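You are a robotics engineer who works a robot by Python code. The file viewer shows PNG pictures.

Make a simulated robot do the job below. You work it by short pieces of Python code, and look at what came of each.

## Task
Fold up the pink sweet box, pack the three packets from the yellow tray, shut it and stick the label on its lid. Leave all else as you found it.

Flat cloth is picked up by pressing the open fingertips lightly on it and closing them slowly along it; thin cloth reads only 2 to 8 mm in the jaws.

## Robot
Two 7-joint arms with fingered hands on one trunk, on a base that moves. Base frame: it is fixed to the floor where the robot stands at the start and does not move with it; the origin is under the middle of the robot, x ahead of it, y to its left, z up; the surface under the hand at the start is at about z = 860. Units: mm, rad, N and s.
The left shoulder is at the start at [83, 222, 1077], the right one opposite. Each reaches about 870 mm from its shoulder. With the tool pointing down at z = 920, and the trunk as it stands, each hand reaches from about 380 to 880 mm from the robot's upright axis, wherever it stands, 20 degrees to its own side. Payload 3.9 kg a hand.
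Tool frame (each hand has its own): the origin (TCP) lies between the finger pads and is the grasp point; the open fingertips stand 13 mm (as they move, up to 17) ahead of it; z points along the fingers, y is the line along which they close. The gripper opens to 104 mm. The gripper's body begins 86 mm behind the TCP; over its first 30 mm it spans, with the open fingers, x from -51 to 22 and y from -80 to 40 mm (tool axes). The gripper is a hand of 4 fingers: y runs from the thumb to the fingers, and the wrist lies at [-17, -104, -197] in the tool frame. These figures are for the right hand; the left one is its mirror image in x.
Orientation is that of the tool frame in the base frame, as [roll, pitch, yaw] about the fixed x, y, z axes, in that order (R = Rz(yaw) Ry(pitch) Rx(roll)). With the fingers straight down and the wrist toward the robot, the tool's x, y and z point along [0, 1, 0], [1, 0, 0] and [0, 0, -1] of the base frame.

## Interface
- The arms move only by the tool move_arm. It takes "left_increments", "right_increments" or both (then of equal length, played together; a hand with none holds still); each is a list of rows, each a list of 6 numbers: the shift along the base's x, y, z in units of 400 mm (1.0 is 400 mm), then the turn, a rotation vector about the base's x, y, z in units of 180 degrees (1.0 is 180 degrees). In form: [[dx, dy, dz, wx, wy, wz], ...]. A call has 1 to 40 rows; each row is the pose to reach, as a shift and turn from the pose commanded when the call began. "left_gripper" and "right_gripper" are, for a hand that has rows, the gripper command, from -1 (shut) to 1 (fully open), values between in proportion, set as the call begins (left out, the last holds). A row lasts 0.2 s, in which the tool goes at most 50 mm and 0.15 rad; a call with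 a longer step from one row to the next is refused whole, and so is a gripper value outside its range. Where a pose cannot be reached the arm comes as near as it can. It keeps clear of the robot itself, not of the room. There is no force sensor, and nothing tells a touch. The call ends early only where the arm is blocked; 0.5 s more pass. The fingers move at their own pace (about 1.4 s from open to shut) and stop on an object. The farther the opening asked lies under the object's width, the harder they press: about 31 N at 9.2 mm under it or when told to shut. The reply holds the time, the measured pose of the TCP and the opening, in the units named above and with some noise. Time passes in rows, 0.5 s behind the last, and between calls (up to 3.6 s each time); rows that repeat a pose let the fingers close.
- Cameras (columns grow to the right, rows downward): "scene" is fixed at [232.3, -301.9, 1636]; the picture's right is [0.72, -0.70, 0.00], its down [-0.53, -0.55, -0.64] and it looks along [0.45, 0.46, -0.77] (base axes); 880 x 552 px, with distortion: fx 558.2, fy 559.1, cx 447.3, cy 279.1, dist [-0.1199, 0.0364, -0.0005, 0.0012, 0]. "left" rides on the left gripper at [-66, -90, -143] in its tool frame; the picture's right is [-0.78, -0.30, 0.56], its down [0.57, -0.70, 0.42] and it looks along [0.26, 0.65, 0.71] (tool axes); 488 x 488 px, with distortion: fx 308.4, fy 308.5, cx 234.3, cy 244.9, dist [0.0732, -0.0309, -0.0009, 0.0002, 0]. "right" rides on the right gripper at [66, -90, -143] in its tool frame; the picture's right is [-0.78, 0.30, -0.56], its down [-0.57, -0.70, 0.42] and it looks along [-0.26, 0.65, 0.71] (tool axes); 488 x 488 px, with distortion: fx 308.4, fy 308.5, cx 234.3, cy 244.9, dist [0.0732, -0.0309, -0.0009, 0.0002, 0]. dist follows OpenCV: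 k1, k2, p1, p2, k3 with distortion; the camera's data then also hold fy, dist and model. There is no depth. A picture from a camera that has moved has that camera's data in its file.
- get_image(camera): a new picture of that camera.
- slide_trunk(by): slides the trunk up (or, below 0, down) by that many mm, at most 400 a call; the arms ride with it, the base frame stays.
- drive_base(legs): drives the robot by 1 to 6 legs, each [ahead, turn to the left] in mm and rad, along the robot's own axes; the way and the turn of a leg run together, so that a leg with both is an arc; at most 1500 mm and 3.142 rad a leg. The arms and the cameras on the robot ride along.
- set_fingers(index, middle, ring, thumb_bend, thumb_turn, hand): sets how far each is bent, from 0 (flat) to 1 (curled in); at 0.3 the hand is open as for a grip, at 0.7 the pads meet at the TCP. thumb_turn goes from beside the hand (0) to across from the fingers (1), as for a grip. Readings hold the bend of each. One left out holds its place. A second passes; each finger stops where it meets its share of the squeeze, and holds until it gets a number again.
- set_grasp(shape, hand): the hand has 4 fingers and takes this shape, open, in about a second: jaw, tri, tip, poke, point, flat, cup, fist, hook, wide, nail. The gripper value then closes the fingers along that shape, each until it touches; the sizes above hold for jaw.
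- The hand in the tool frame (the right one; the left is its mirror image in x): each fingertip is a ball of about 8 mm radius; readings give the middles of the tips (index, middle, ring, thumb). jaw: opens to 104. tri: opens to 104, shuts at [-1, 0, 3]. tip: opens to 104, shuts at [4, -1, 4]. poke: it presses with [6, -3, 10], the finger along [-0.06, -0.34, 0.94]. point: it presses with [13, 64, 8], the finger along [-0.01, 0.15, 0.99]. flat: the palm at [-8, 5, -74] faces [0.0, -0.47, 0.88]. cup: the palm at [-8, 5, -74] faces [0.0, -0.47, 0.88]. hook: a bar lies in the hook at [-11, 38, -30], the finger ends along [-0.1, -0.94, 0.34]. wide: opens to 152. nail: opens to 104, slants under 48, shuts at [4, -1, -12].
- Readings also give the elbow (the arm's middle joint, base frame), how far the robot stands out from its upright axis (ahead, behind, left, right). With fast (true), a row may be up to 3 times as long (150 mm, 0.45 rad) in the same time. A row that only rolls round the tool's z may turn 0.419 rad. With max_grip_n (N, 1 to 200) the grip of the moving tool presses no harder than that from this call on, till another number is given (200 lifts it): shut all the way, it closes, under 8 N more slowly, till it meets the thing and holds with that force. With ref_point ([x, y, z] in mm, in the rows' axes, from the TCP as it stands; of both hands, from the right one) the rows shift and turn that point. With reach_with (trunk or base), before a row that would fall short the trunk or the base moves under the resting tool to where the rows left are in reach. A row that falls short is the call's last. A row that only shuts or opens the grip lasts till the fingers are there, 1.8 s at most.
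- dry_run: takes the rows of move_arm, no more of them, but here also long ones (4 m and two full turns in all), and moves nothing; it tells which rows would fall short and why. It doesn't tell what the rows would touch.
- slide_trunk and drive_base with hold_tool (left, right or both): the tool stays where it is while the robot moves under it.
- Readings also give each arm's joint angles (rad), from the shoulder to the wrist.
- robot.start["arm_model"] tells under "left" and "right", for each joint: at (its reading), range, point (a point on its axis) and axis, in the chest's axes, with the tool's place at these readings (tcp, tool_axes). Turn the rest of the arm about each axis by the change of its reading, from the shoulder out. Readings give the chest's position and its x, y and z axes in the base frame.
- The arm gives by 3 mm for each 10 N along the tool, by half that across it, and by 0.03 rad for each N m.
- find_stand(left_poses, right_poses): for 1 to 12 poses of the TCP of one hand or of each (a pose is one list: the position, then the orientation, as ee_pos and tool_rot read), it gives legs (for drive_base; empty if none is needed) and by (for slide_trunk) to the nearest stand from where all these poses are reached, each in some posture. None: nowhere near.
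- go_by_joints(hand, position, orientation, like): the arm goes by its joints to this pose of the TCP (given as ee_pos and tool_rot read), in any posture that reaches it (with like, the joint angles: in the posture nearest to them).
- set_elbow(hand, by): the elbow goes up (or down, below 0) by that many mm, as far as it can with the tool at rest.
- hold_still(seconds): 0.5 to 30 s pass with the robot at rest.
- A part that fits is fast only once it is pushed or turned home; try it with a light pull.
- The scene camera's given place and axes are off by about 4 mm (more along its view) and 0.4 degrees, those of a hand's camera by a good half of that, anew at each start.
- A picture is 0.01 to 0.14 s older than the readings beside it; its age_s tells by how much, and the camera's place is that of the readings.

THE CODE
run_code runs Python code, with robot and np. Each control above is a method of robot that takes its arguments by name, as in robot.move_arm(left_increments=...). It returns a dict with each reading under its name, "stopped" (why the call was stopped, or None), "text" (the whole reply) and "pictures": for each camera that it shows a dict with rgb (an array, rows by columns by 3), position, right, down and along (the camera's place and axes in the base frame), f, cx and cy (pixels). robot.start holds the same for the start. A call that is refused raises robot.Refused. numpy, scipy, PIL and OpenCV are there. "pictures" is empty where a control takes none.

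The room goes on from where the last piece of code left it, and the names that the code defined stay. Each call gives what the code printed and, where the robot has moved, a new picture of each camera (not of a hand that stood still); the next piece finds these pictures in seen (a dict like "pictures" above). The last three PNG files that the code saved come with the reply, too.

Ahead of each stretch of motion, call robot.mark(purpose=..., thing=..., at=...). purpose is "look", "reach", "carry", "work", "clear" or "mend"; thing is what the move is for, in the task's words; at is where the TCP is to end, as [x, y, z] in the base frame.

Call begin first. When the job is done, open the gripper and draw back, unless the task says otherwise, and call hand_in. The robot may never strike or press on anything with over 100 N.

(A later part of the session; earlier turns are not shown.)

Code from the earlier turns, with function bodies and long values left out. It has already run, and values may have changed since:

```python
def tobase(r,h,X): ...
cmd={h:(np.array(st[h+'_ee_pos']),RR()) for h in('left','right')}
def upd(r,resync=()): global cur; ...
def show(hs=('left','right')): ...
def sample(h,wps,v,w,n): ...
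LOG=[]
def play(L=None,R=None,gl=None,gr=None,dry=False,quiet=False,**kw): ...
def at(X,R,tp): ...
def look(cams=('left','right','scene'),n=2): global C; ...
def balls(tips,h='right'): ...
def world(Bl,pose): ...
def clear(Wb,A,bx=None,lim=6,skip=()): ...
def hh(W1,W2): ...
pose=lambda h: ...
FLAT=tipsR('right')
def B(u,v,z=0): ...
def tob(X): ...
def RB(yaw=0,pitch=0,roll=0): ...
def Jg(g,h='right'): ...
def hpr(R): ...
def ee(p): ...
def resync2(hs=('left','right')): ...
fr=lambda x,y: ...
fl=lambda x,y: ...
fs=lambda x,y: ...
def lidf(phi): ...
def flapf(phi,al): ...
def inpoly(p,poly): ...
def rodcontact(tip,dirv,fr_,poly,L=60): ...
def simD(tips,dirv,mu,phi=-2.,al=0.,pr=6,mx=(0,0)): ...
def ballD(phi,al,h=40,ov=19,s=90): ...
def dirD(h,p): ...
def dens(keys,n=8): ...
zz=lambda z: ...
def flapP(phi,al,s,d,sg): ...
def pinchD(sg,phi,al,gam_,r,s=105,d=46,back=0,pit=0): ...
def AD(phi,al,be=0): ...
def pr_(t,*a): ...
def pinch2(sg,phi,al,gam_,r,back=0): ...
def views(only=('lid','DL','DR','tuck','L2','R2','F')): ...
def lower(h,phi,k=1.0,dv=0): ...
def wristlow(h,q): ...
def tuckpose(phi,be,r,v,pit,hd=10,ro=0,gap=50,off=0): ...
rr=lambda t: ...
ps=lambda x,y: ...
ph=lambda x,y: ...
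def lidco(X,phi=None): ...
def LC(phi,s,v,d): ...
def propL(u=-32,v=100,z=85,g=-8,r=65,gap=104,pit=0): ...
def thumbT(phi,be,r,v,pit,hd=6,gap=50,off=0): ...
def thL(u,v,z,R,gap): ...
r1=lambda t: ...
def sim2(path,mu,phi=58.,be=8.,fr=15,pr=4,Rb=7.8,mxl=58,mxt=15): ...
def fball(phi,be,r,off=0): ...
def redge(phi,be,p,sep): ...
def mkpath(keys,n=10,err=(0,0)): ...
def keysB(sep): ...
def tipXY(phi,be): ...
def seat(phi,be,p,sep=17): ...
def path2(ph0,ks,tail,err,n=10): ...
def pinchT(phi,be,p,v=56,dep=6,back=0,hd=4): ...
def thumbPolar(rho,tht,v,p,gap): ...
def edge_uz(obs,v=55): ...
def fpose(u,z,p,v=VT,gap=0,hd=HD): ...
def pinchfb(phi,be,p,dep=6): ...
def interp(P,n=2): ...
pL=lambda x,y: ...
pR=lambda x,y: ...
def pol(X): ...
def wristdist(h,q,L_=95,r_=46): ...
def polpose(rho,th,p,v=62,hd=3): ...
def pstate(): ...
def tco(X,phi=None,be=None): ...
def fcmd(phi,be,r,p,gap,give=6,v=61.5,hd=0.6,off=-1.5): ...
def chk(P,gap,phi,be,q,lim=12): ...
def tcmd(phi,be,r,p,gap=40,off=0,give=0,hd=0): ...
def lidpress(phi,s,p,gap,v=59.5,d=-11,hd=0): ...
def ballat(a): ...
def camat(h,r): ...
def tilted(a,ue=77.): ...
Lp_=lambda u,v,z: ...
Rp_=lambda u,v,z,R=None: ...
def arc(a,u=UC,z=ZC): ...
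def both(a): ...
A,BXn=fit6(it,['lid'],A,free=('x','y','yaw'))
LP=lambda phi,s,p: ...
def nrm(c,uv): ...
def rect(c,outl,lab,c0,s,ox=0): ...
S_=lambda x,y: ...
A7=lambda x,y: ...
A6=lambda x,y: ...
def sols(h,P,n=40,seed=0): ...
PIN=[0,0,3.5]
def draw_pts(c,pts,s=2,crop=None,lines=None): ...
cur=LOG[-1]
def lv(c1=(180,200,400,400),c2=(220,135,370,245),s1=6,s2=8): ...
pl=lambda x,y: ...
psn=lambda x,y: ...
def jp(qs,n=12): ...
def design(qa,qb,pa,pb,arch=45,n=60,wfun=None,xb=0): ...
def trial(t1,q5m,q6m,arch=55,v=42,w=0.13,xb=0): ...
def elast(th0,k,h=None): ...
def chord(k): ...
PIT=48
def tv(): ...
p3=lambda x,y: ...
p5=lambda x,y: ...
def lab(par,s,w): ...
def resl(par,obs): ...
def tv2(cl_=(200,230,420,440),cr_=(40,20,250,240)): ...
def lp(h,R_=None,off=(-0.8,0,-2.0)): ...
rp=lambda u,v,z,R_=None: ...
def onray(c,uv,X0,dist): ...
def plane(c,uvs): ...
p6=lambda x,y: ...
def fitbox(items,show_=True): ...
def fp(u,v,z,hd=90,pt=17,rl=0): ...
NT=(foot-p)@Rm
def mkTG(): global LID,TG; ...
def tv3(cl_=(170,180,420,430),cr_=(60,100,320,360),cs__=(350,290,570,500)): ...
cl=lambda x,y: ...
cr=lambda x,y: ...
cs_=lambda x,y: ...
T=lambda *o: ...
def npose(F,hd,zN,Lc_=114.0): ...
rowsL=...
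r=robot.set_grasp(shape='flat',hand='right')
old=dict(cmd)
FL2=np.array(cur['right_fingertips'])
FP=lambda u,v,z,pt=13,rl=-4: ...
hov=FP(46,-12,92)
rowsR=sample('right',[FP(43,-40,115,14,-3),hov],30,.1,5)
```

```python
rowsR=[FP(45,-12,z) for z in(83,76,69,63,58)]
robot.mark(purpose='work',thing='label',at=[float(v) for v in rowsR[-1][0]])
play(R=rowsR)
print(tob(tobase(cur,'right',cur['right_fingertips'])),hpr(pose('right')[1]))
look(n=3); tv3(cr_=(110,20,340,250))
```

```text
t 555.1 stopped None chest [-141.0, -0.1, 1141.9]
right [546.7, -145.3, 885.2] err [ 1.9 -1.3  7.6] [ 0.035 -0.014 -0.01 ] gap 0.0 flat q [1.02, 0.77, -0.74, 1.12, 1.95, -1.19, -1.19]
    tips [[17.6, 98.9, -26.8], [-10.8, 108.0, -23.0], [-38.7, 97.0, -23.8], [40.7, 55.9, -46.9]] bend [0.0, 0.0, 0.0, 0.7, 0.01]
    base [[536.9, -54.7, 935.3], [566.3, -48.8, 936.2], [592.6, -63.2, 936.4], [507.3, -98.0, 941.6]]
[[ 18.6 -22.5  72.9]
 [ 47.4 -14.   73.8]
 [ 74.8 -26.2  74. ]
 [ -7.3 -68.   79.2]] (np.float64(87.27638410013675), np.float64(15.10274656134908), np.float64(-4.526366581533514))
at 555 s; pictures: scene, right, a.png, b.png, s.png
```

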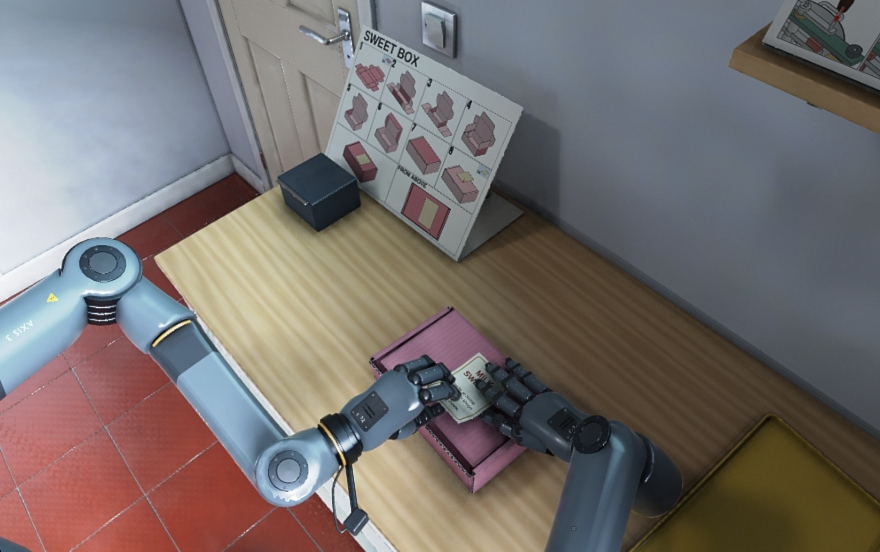

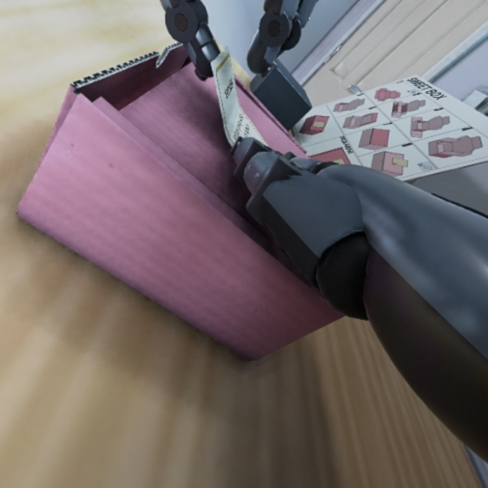

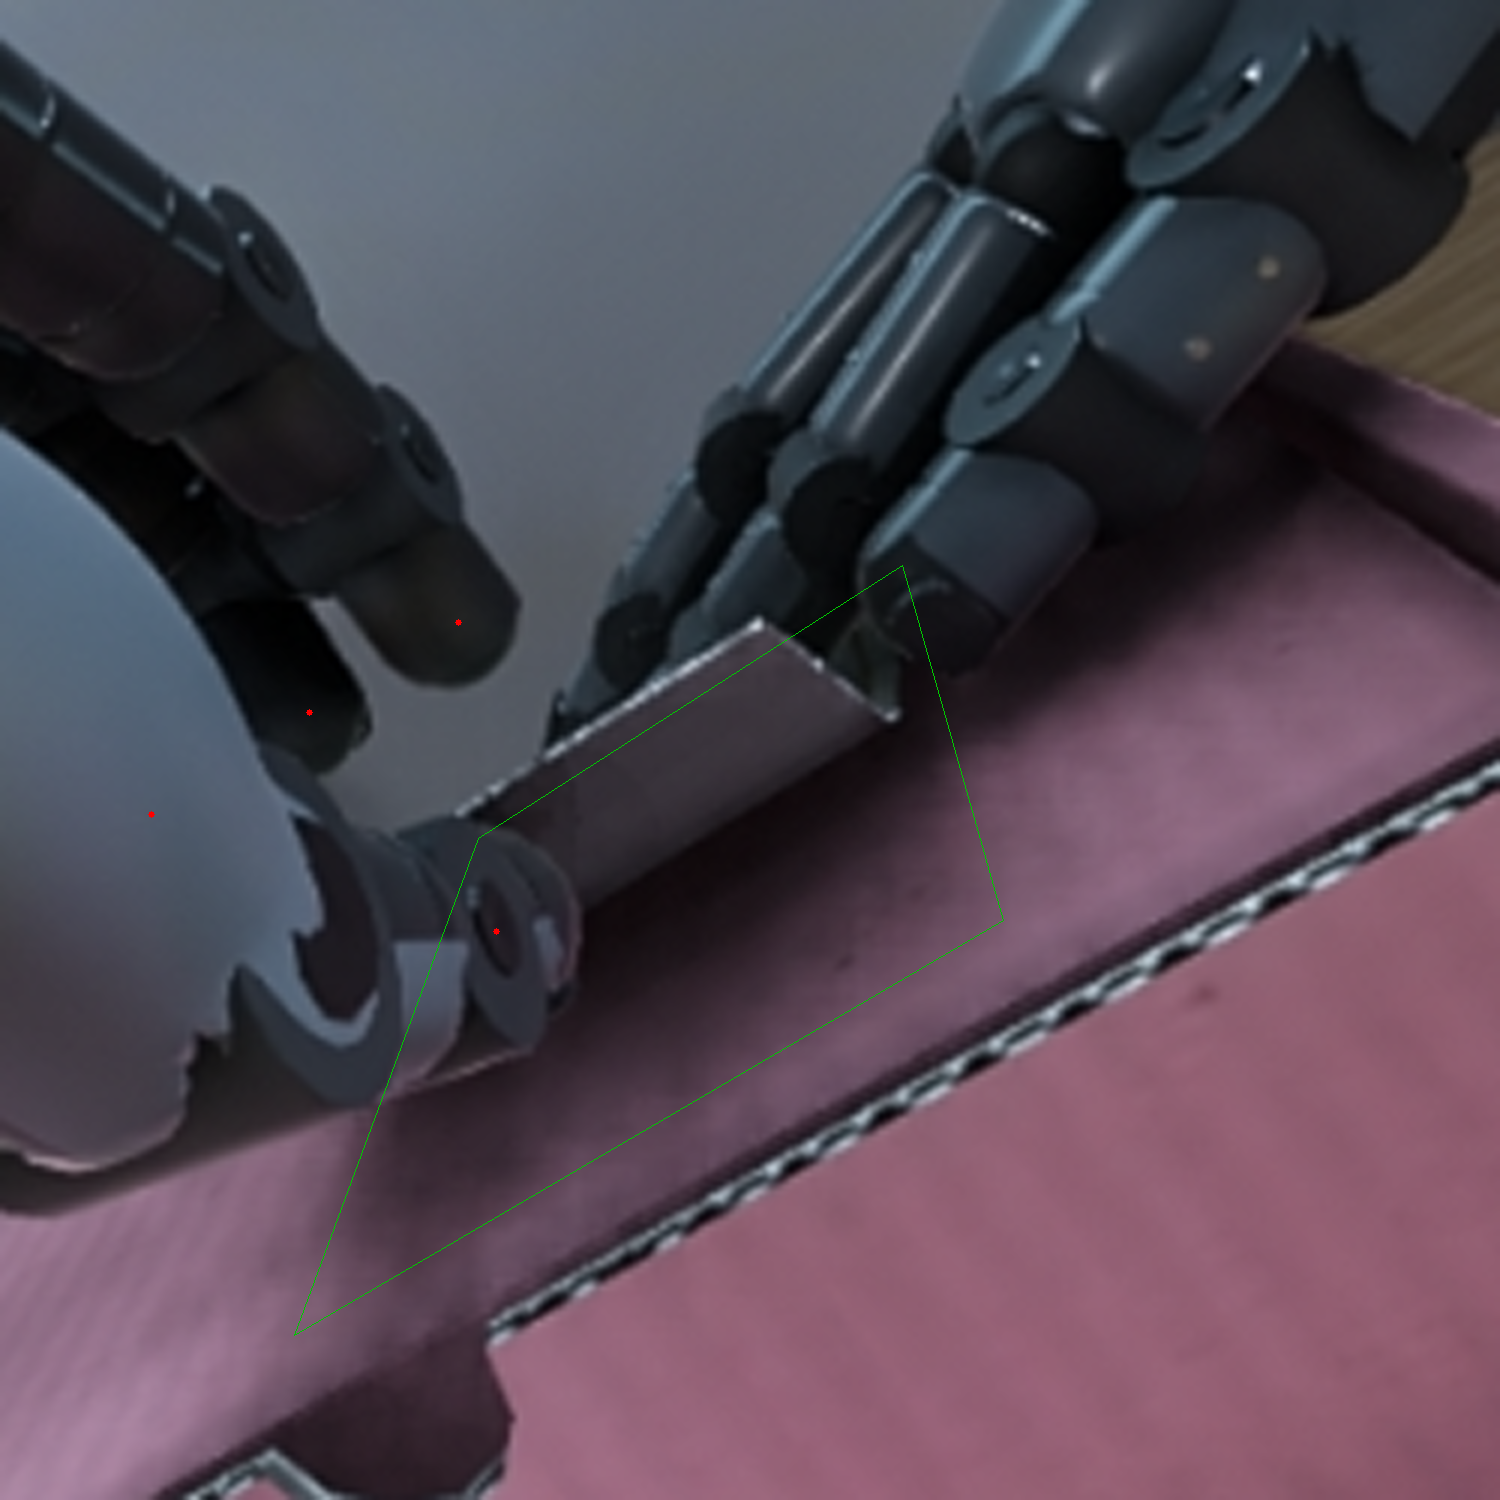

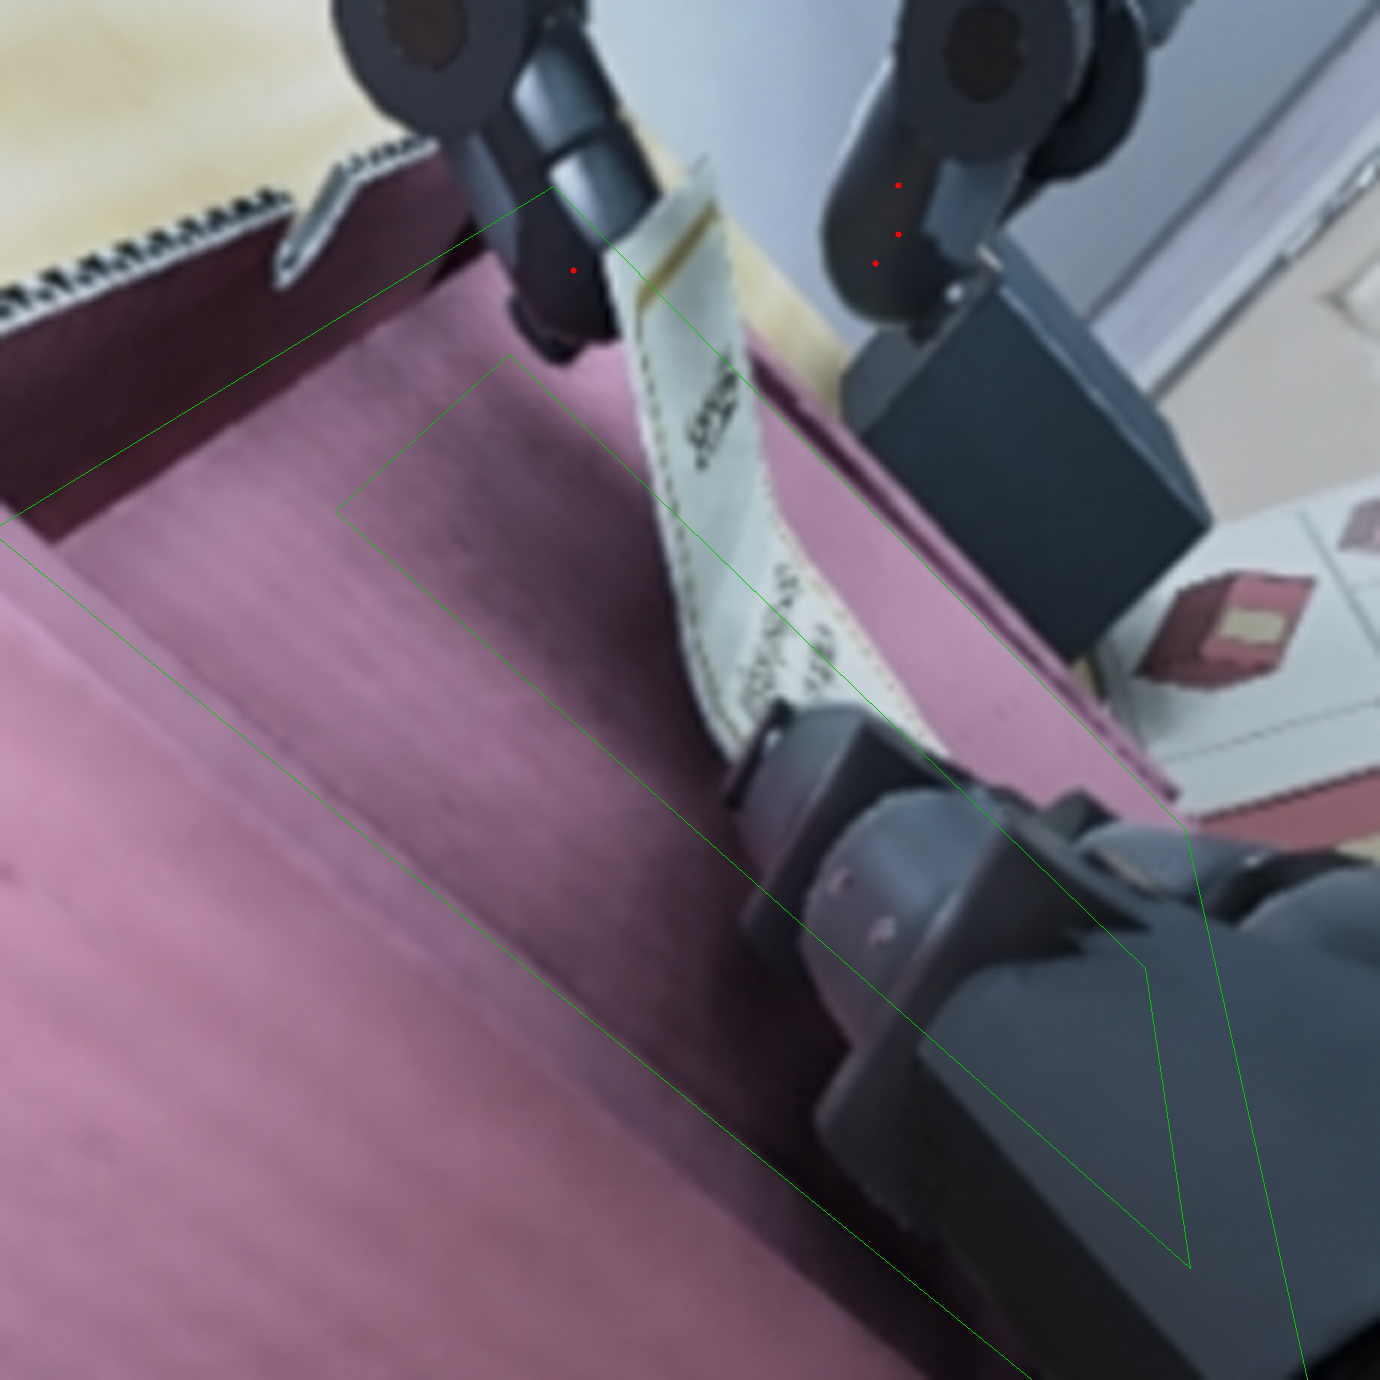

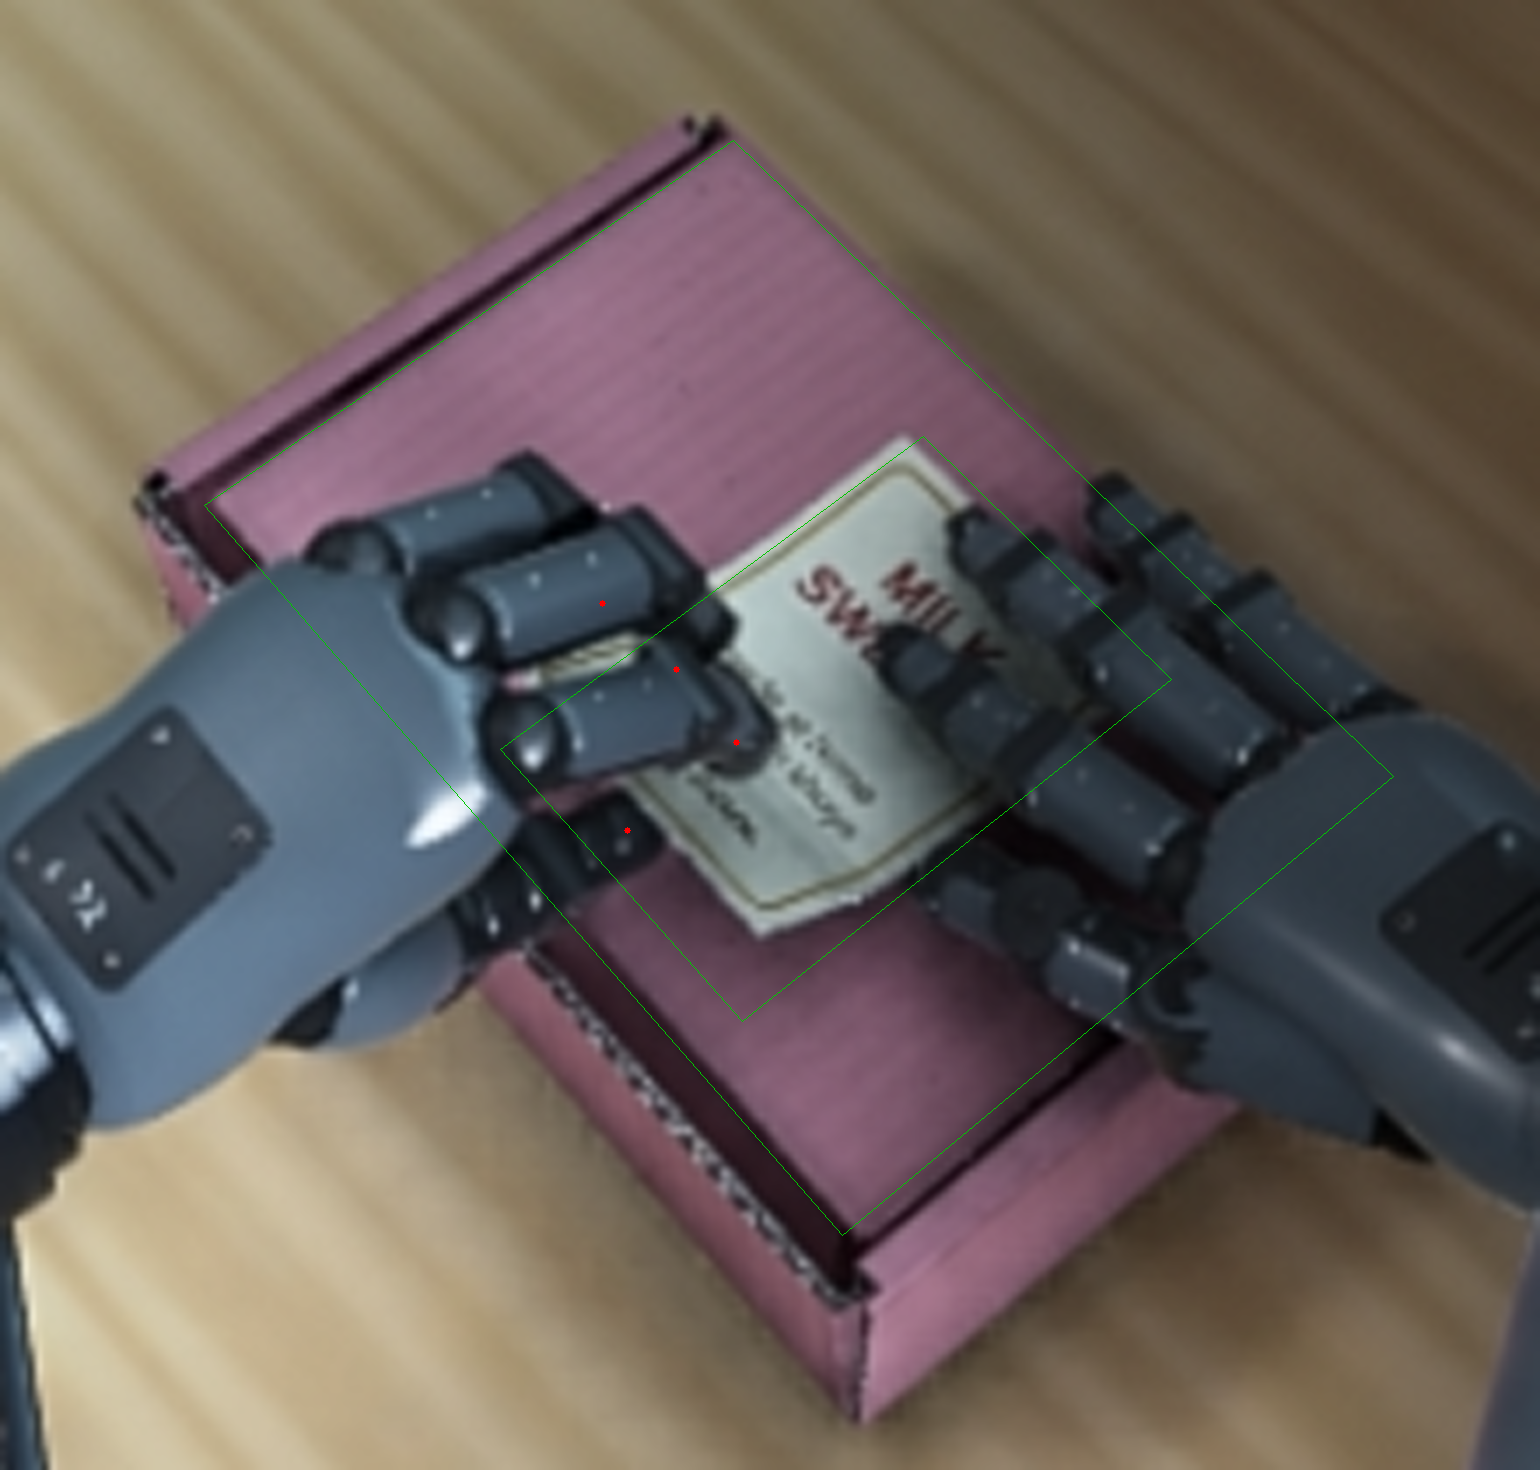

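```python
show(['left'])
N0=tob(cmd['left'][0]+cmd['left'][1]@NT)[0]
rowsL=[at(B(N0[0]-d,N0[1],N0[2]),RB(-0.5,pt),NT) for d,pt in[(1,47),(4,45),(7,43),(10.5,41),(14,39)]]
for P_ in rowsL: print(clear(world(Jg(15,'left'),P_),A,lim=12),hh(world(Jg(15,'left'),P_),world(balls(np.array(cur['right_fingertips']),'right'),pose('right'))))
rowsR=[FP(45,-12,52,11,-3.5)]
robot.mark(purpose='clear',thing='label',at=[float(v) for v in rowsL[-1][0]])
play(L=rowsL,R=rowsR)
print(tob(tobase(cur,'right',cur['right_fingertips'])),hpr(pose('right')[1]))
look(n=3); tv3(cr_=(110,20,340,250))
```

```text
t 555.1 stopped None chest [-141.0, -0.1, 1141.9]
left [472.7, -47.0, 963.1] err [-1.5 -0.6  0.7] [ 0.002 -0.004 -0.001] gap 14.2 jaw q [1.31, 0.7, -1.69, 1.9, -0.27, -1.42, 1.98]
    tips [[-8.2, 13.9, 3.8], [10.7, 15.1, 3.7], [30.6, 14.2, 1.3], [-0.8, -16.4, 2.8]] bend [0.65, 0.65, 0.65, 0.65, 1.0]
    base [[484.0, -56.3, 970.9], [486.5, -37.6, 971.9], [485.9, -17.5, 972.9], [463.8, -46.9, 949.0]]
{'F': ('thumb2', 11.2), 'lid': ('thumbT', 8.0), 'tuck': ('thumb2', 9.4)} ('indexT', 'thumbT', 39.0)
{'F': ('thumb2', 11.4), 'lid': ('thumbT', 8.0), 'tuck': ('thumb2', 9.5)} ('indexT', 'thumbT', 39.7)
{'F': ('thumb2', 11.5), 'lid': ('thumbT', 8.0), 'tuck': ('thumb2', 9.3)} ('indexT', 'thumbT', 40.5)
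{'F': ('thumb2', 11.1), 'lid': ('thumbT', 8.0), 'tuck': ('thumbT', 8.7)} ('indexT', 'thumbT', 41.7)
{'F': ('thumb2', 10.8), 'lid': ('thumbT', 8.0), 'tuck': ('thumbT', 8.0)} ('indexT', 'thumbT', 43.0)
t 557.4 stopped None chest [-142.3, -0.8, 1140.5]
left [460.8, -44.6, 960.7] err [-0.7  0.7 -0.1] [-0.002 -0.001 -0.002] gap 14.2 jaw q [1.31, 0.73, -1.62, 1.98, -0.08, -1.39, 1.89]
    tips [[-8.2, 13.9, 3.8], [10.7, 15.1, 3.7], [30.6, 14.2, 1.3], [-0.8, -16.4, 2.8]] bend [0.65, 0.65, 0.65, 0.65, 1.0]
    base [[473.2, -54.0, 966.5], [475.8, -35.3, 967.3], [475.5, -15.2, 968.6], [449.8, -44.4, 948.2]]
right [544.8, -142.6, 887.7] err [ 0.8  2.7 12.6] [ 0.055 -0.02  -0.009] gap 95.9 flat q [1.03, 0.77, -0.75, 1.12, 1.94, -1.19, -1.18]
    tips [[16.7, 95.7, -24.2], [-11.1, 107.0, -19.8], [-38.7, 96.0, -22.9], [40.7, 55.9, -46.9]] bend [0.0, 0.0, 0.0, 0.7, 0.01]
    base [[536.2, -54.0, 933.4], [565.4, -45.7, 934.0], [591.2, -60.6, 936.3], [505.8, -94.5, 943.8]]
[[ 17.8 -21.7  71. ]
 [ 46.2 -11.   71.6]
 [ 73.1 -23.8  73.9]
 [ -9.1 -64.7  81.4]] (np.float64(87.27638410013675), np.float64(14.30060564816594), np.float64(-4.239887683968083))
at 557 s; pictures: scene, right, left, a.png, b.png, s.png
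```

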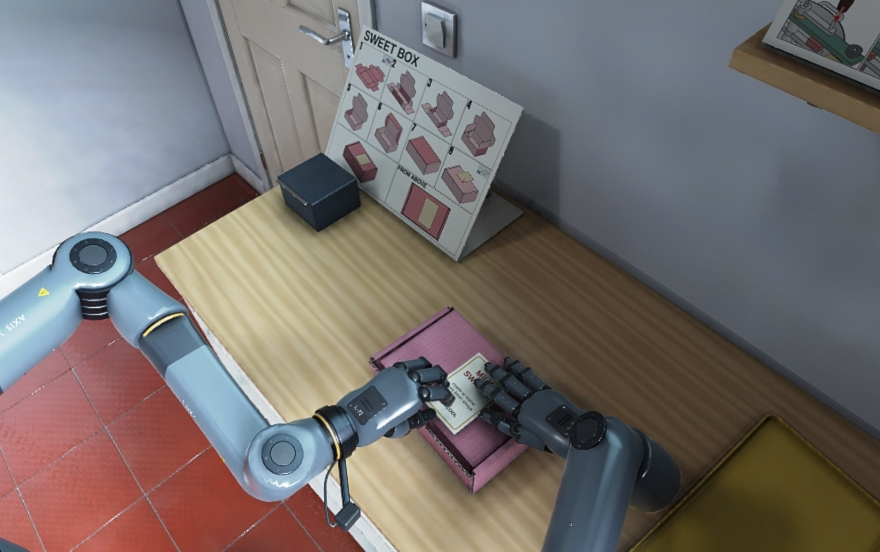

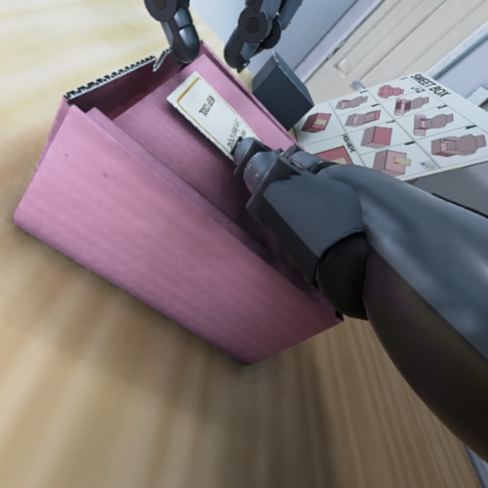

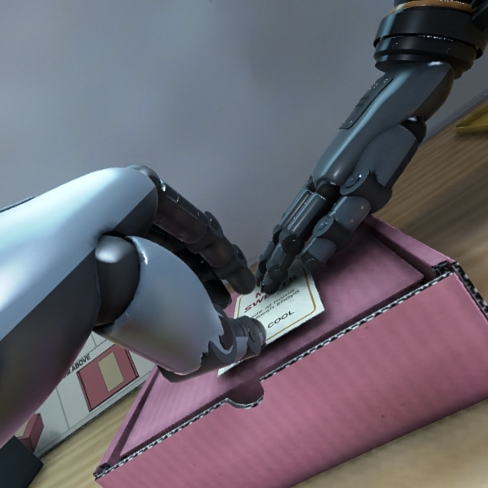

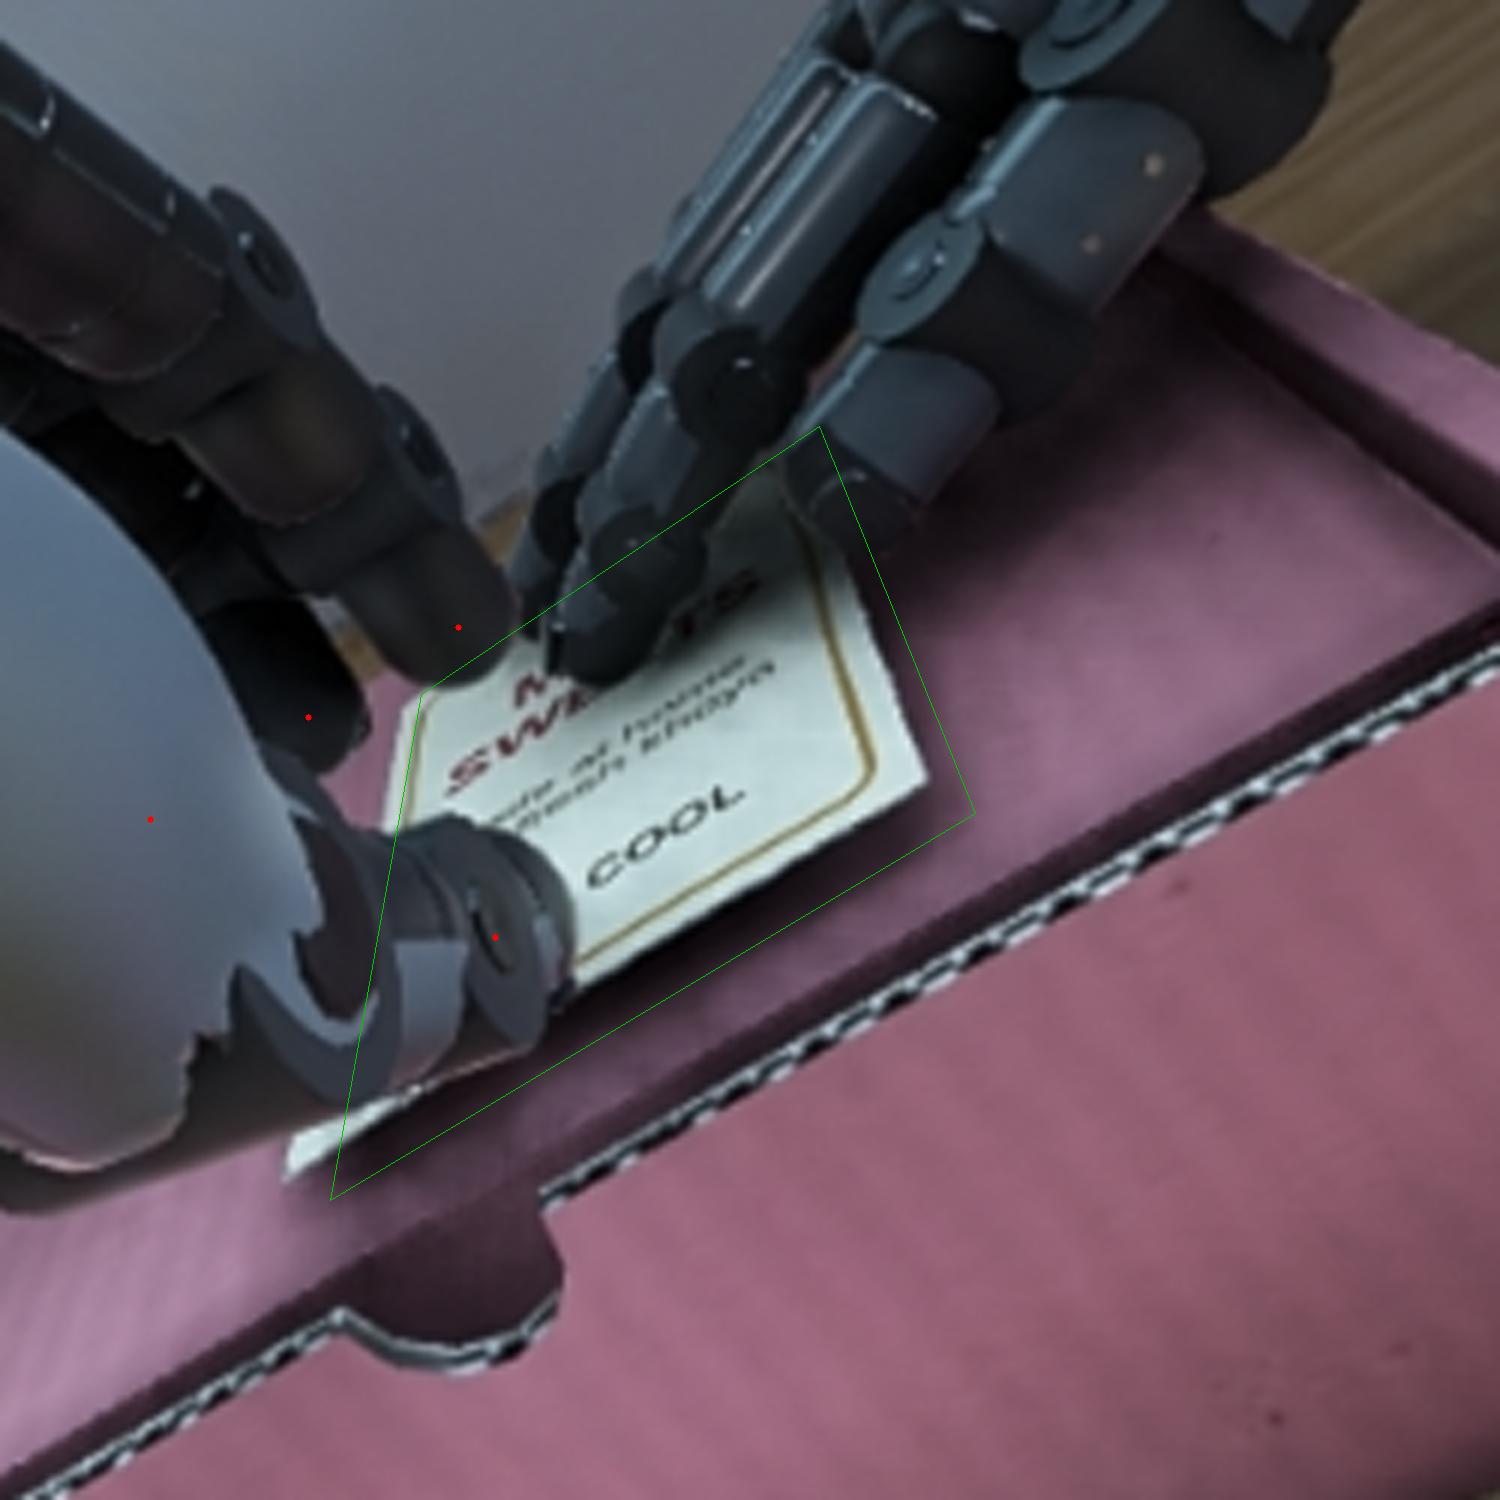

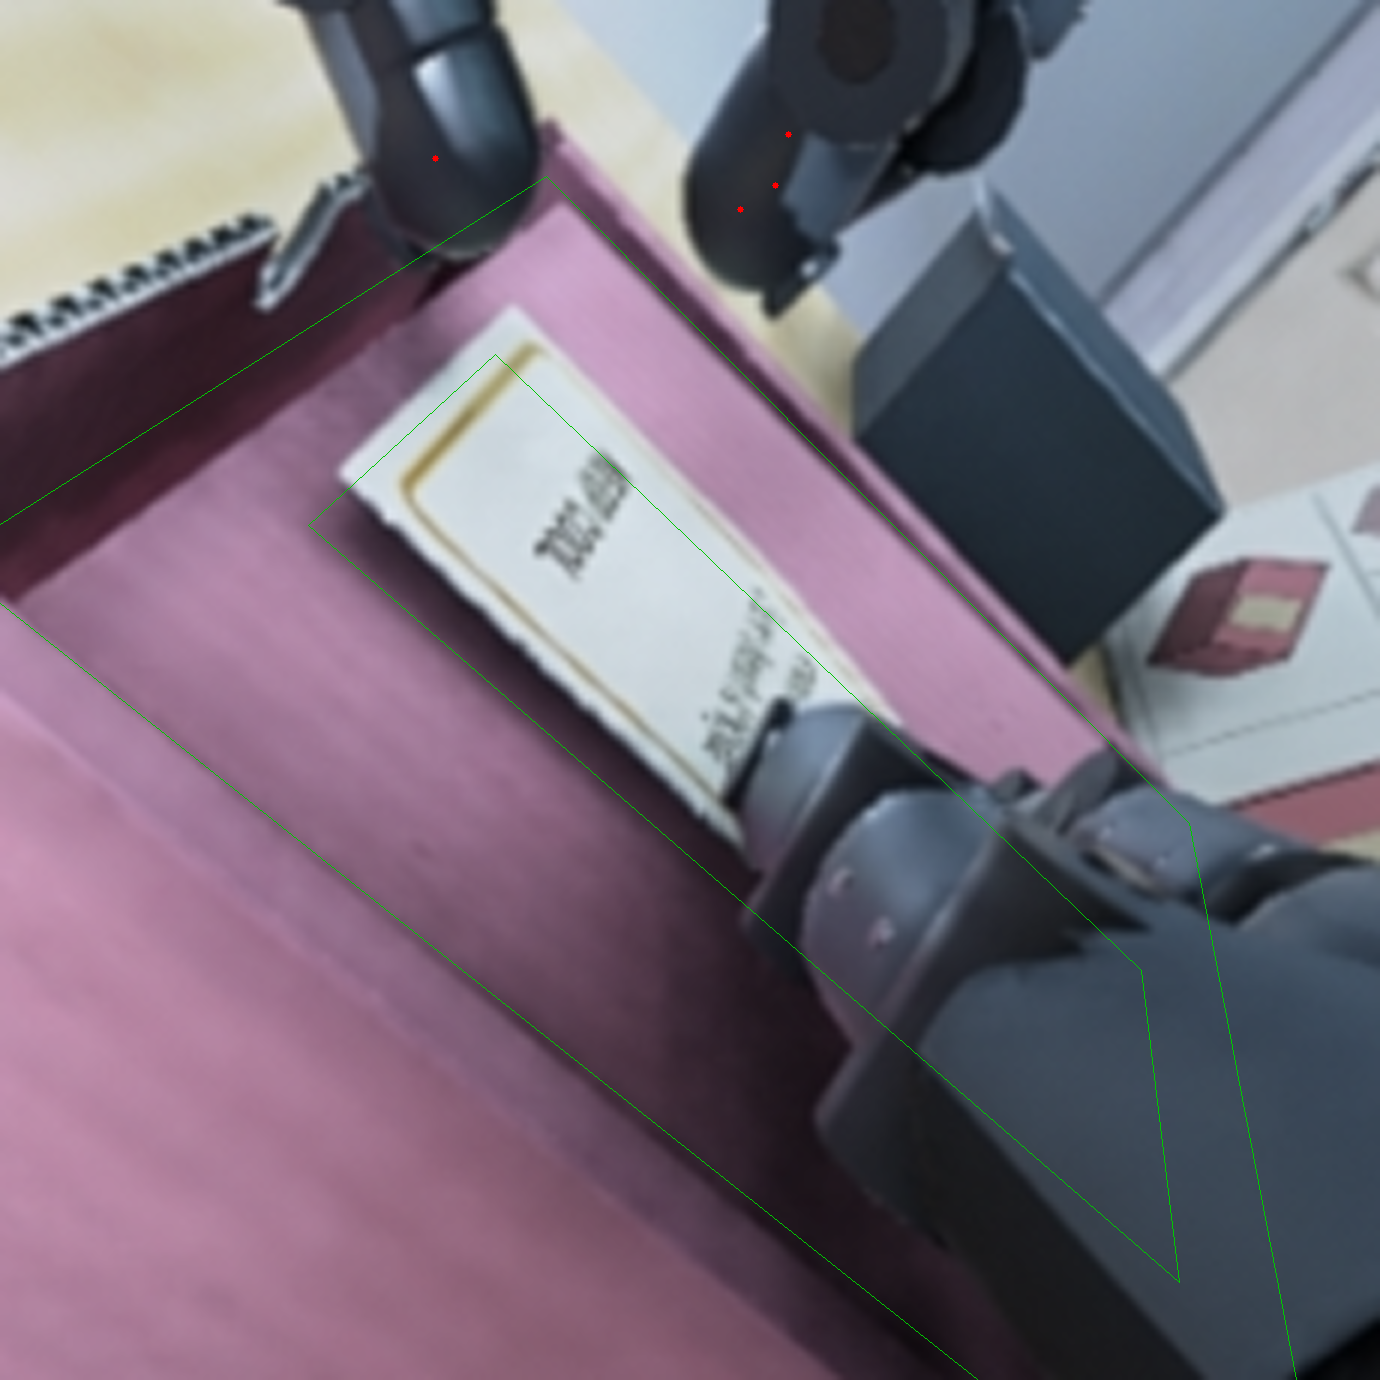

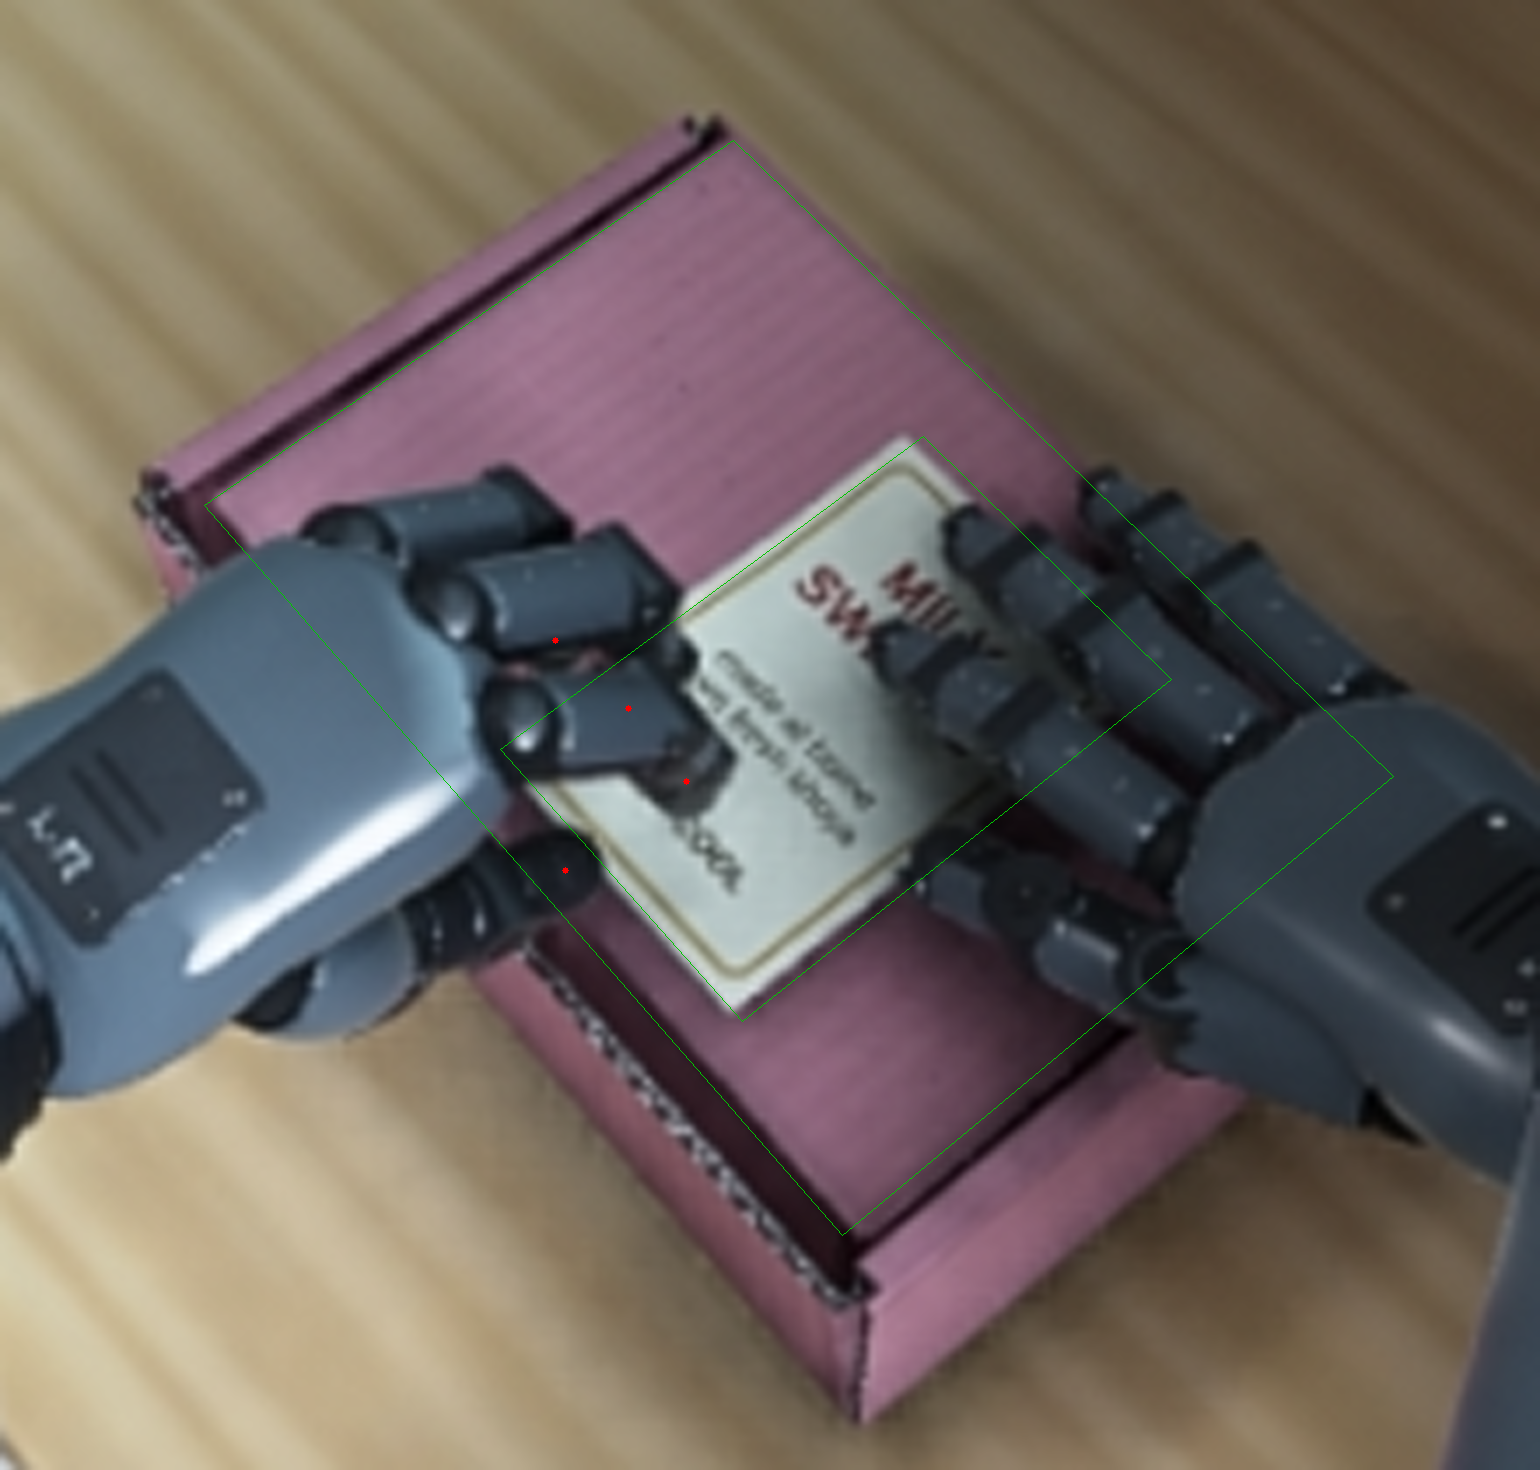

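```python
ch=np.array(cur['chest position'])
wl=[at(B(-92,-12,108),RB(-6,39),PIN),at(B(-135,60,135),RB(-25,39),PIN)]
FLp=np.array([[17,97,-25.5],[-11,107.5,-21.5],[-38.7,96.5,-23.3],[40.7,55.9,-46.9]]); BFp=balls(FLp,'right')
rowsL=sample('left',wl,30,.1,6)
R0_=cmd['right']
rowsR=[R0_,FP(45,-12,66,11,-3.5),FP(43,-12,82,10,-3.5),FP(28,-12,92,9,-3.5),FP(6,-12,92,9,-3.5),FP(-9,-12,85,9,-3.5),FP(-11,-12,73,9,-3.5),FP(-11,-12,62,9,-3.5),FP(-11,-12,52,9,-3.5),FP(-11,-12,45,9,-3.5),FP(-11,-12,45,9,-3.5)]
for i,P_ in enumerate(rowsR):
    L_=rowsL[min(i,len(rowsL)-1)]; print(i,hh(world(Jg(15,'left'),L_),world(BFp,P_)),clear(world(Jg(15,'left'),L_),A,lim=10))
Pp=at(B(-11,-12,70),RB(88,12.5,-4),FLp[1]); print(tob(FLp@Pp[1].T+Pp[0]).tolist(),clear(world(BFp,Pp),A,lim=15))
play(L=rowsL,R=rowsR,dry=True)
```

```text
0 ('indexT', 'thumbT', 65.8) {}
1 ('indexT', 'thumbT', 79.8) {}
2 ('indexT', 'thumbT', 91.6) {}
3 ('indexT', 'thumbT', 97.6) {}
4 ('indexT', 'indexT', 98.9) {}
5 ('indexT', 'indexT', 109.3) {}
6 ('indexT', 'indexT', 113.7) {}
7 ('indexT', 'indexT', 119.7) {}
8 ('indexT', 'indexT', 125.7) {}
9 ('indexT', 'indexT', 130.1) {}
10 ('indexT', 'indexT', 130.1) {}
[[-39.4, -22.1, 69.7], [-11.0, -12.0, 70.0], [16.3, -24.1, 71.3], [-65.4, -66.0, 80.0]] {'F': ('thumbT', 7.5), 'lid': ('indexT', -8.1), 'tuck': ('thumbT', 2.8), 'FR': ('thumb1', 13.7), 'R1': ('thumb1', 11.3), 'R2': ('thumb1', 10.1), 'R3': ('thumb1', 10.1), 'DR': ('thumb1', 9.0)}
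every row is in reach
at 557 s; pictures: scene
```

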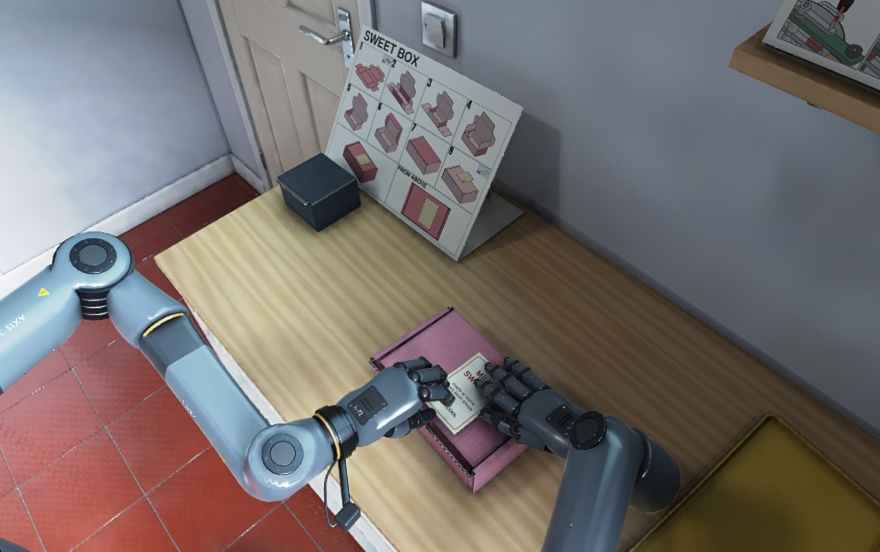

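```python
robot.mark(purpose='work',thing='label',at=[float(v) for v in rowsR[-1][0]])
play(L=rowsL,R=rowsR[:6])
print(tob(tobase(cur,'right',cur['right_fingertips'])),hpr(pose('right')[1]))
look(n=3); tv3(cl_=(200,200,400,400),cr_=(130,60,360,290))
```

```text
t 559.8 stopped None chest [-138.4, -1.6, 1141.5]
left [388.8, 40.8, 1001.9] err [-0.1 -0.6  1.8] [0.001 0.    0.002] gap 14.2 jaw q [1.22, 1.41, -1.6, 2.37, -0.37, -0.72, 1.92]
    tips [[-8.2, 13.9, 3.8], [10.7, 15.1, 3.7], [30.6, 14.2, 1.3], [0.4, -16.1, 3.9]] bend [0.65, 0.65, 0.65, 0.65, 1.0]
    base [[396.2, 27.1, 1007.7], [406.3, 43.1, 1008.5], [414.3, 61.5, 1009.8], [380.3, 46.2, 988.7]]
right [490.9, -143.3, 911.7] err [ 1.1 -1.3  0. ] [-0.005 -0.001 -0.007] gap 95.9 flat q [0.94, 0.97, -0.76, 1.52, 1.87, -1.14, -0.93]
    tips [[16.7, 95.7, -24.2], [-10.5, 106.2, -18.5], [-39.5, 96.8, -23.7], [40.7, 55.9, -46.9]] bend [0.0, 0.0, 0.0, 0.7, 0.01]
    base [[483.3, -50.7, 949.0], [511.9, -43.0, 946.7], [539.2, -56.6, 952.2], [453.2, -90.0, 963.9]]
[[-35.1 -23.   86.6]
 [ -7.3 -12.9  84.3]
 [ 21.  -24.1  89.8]
 [-61.9 -64.7 101.5]] (np.float64(87.62015877721527), np.float64(8.74291503539695), np.float64(-3.6096341093241704))
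at 560 s; pictures: scene, right, left, a.png, b.png, s.png
```

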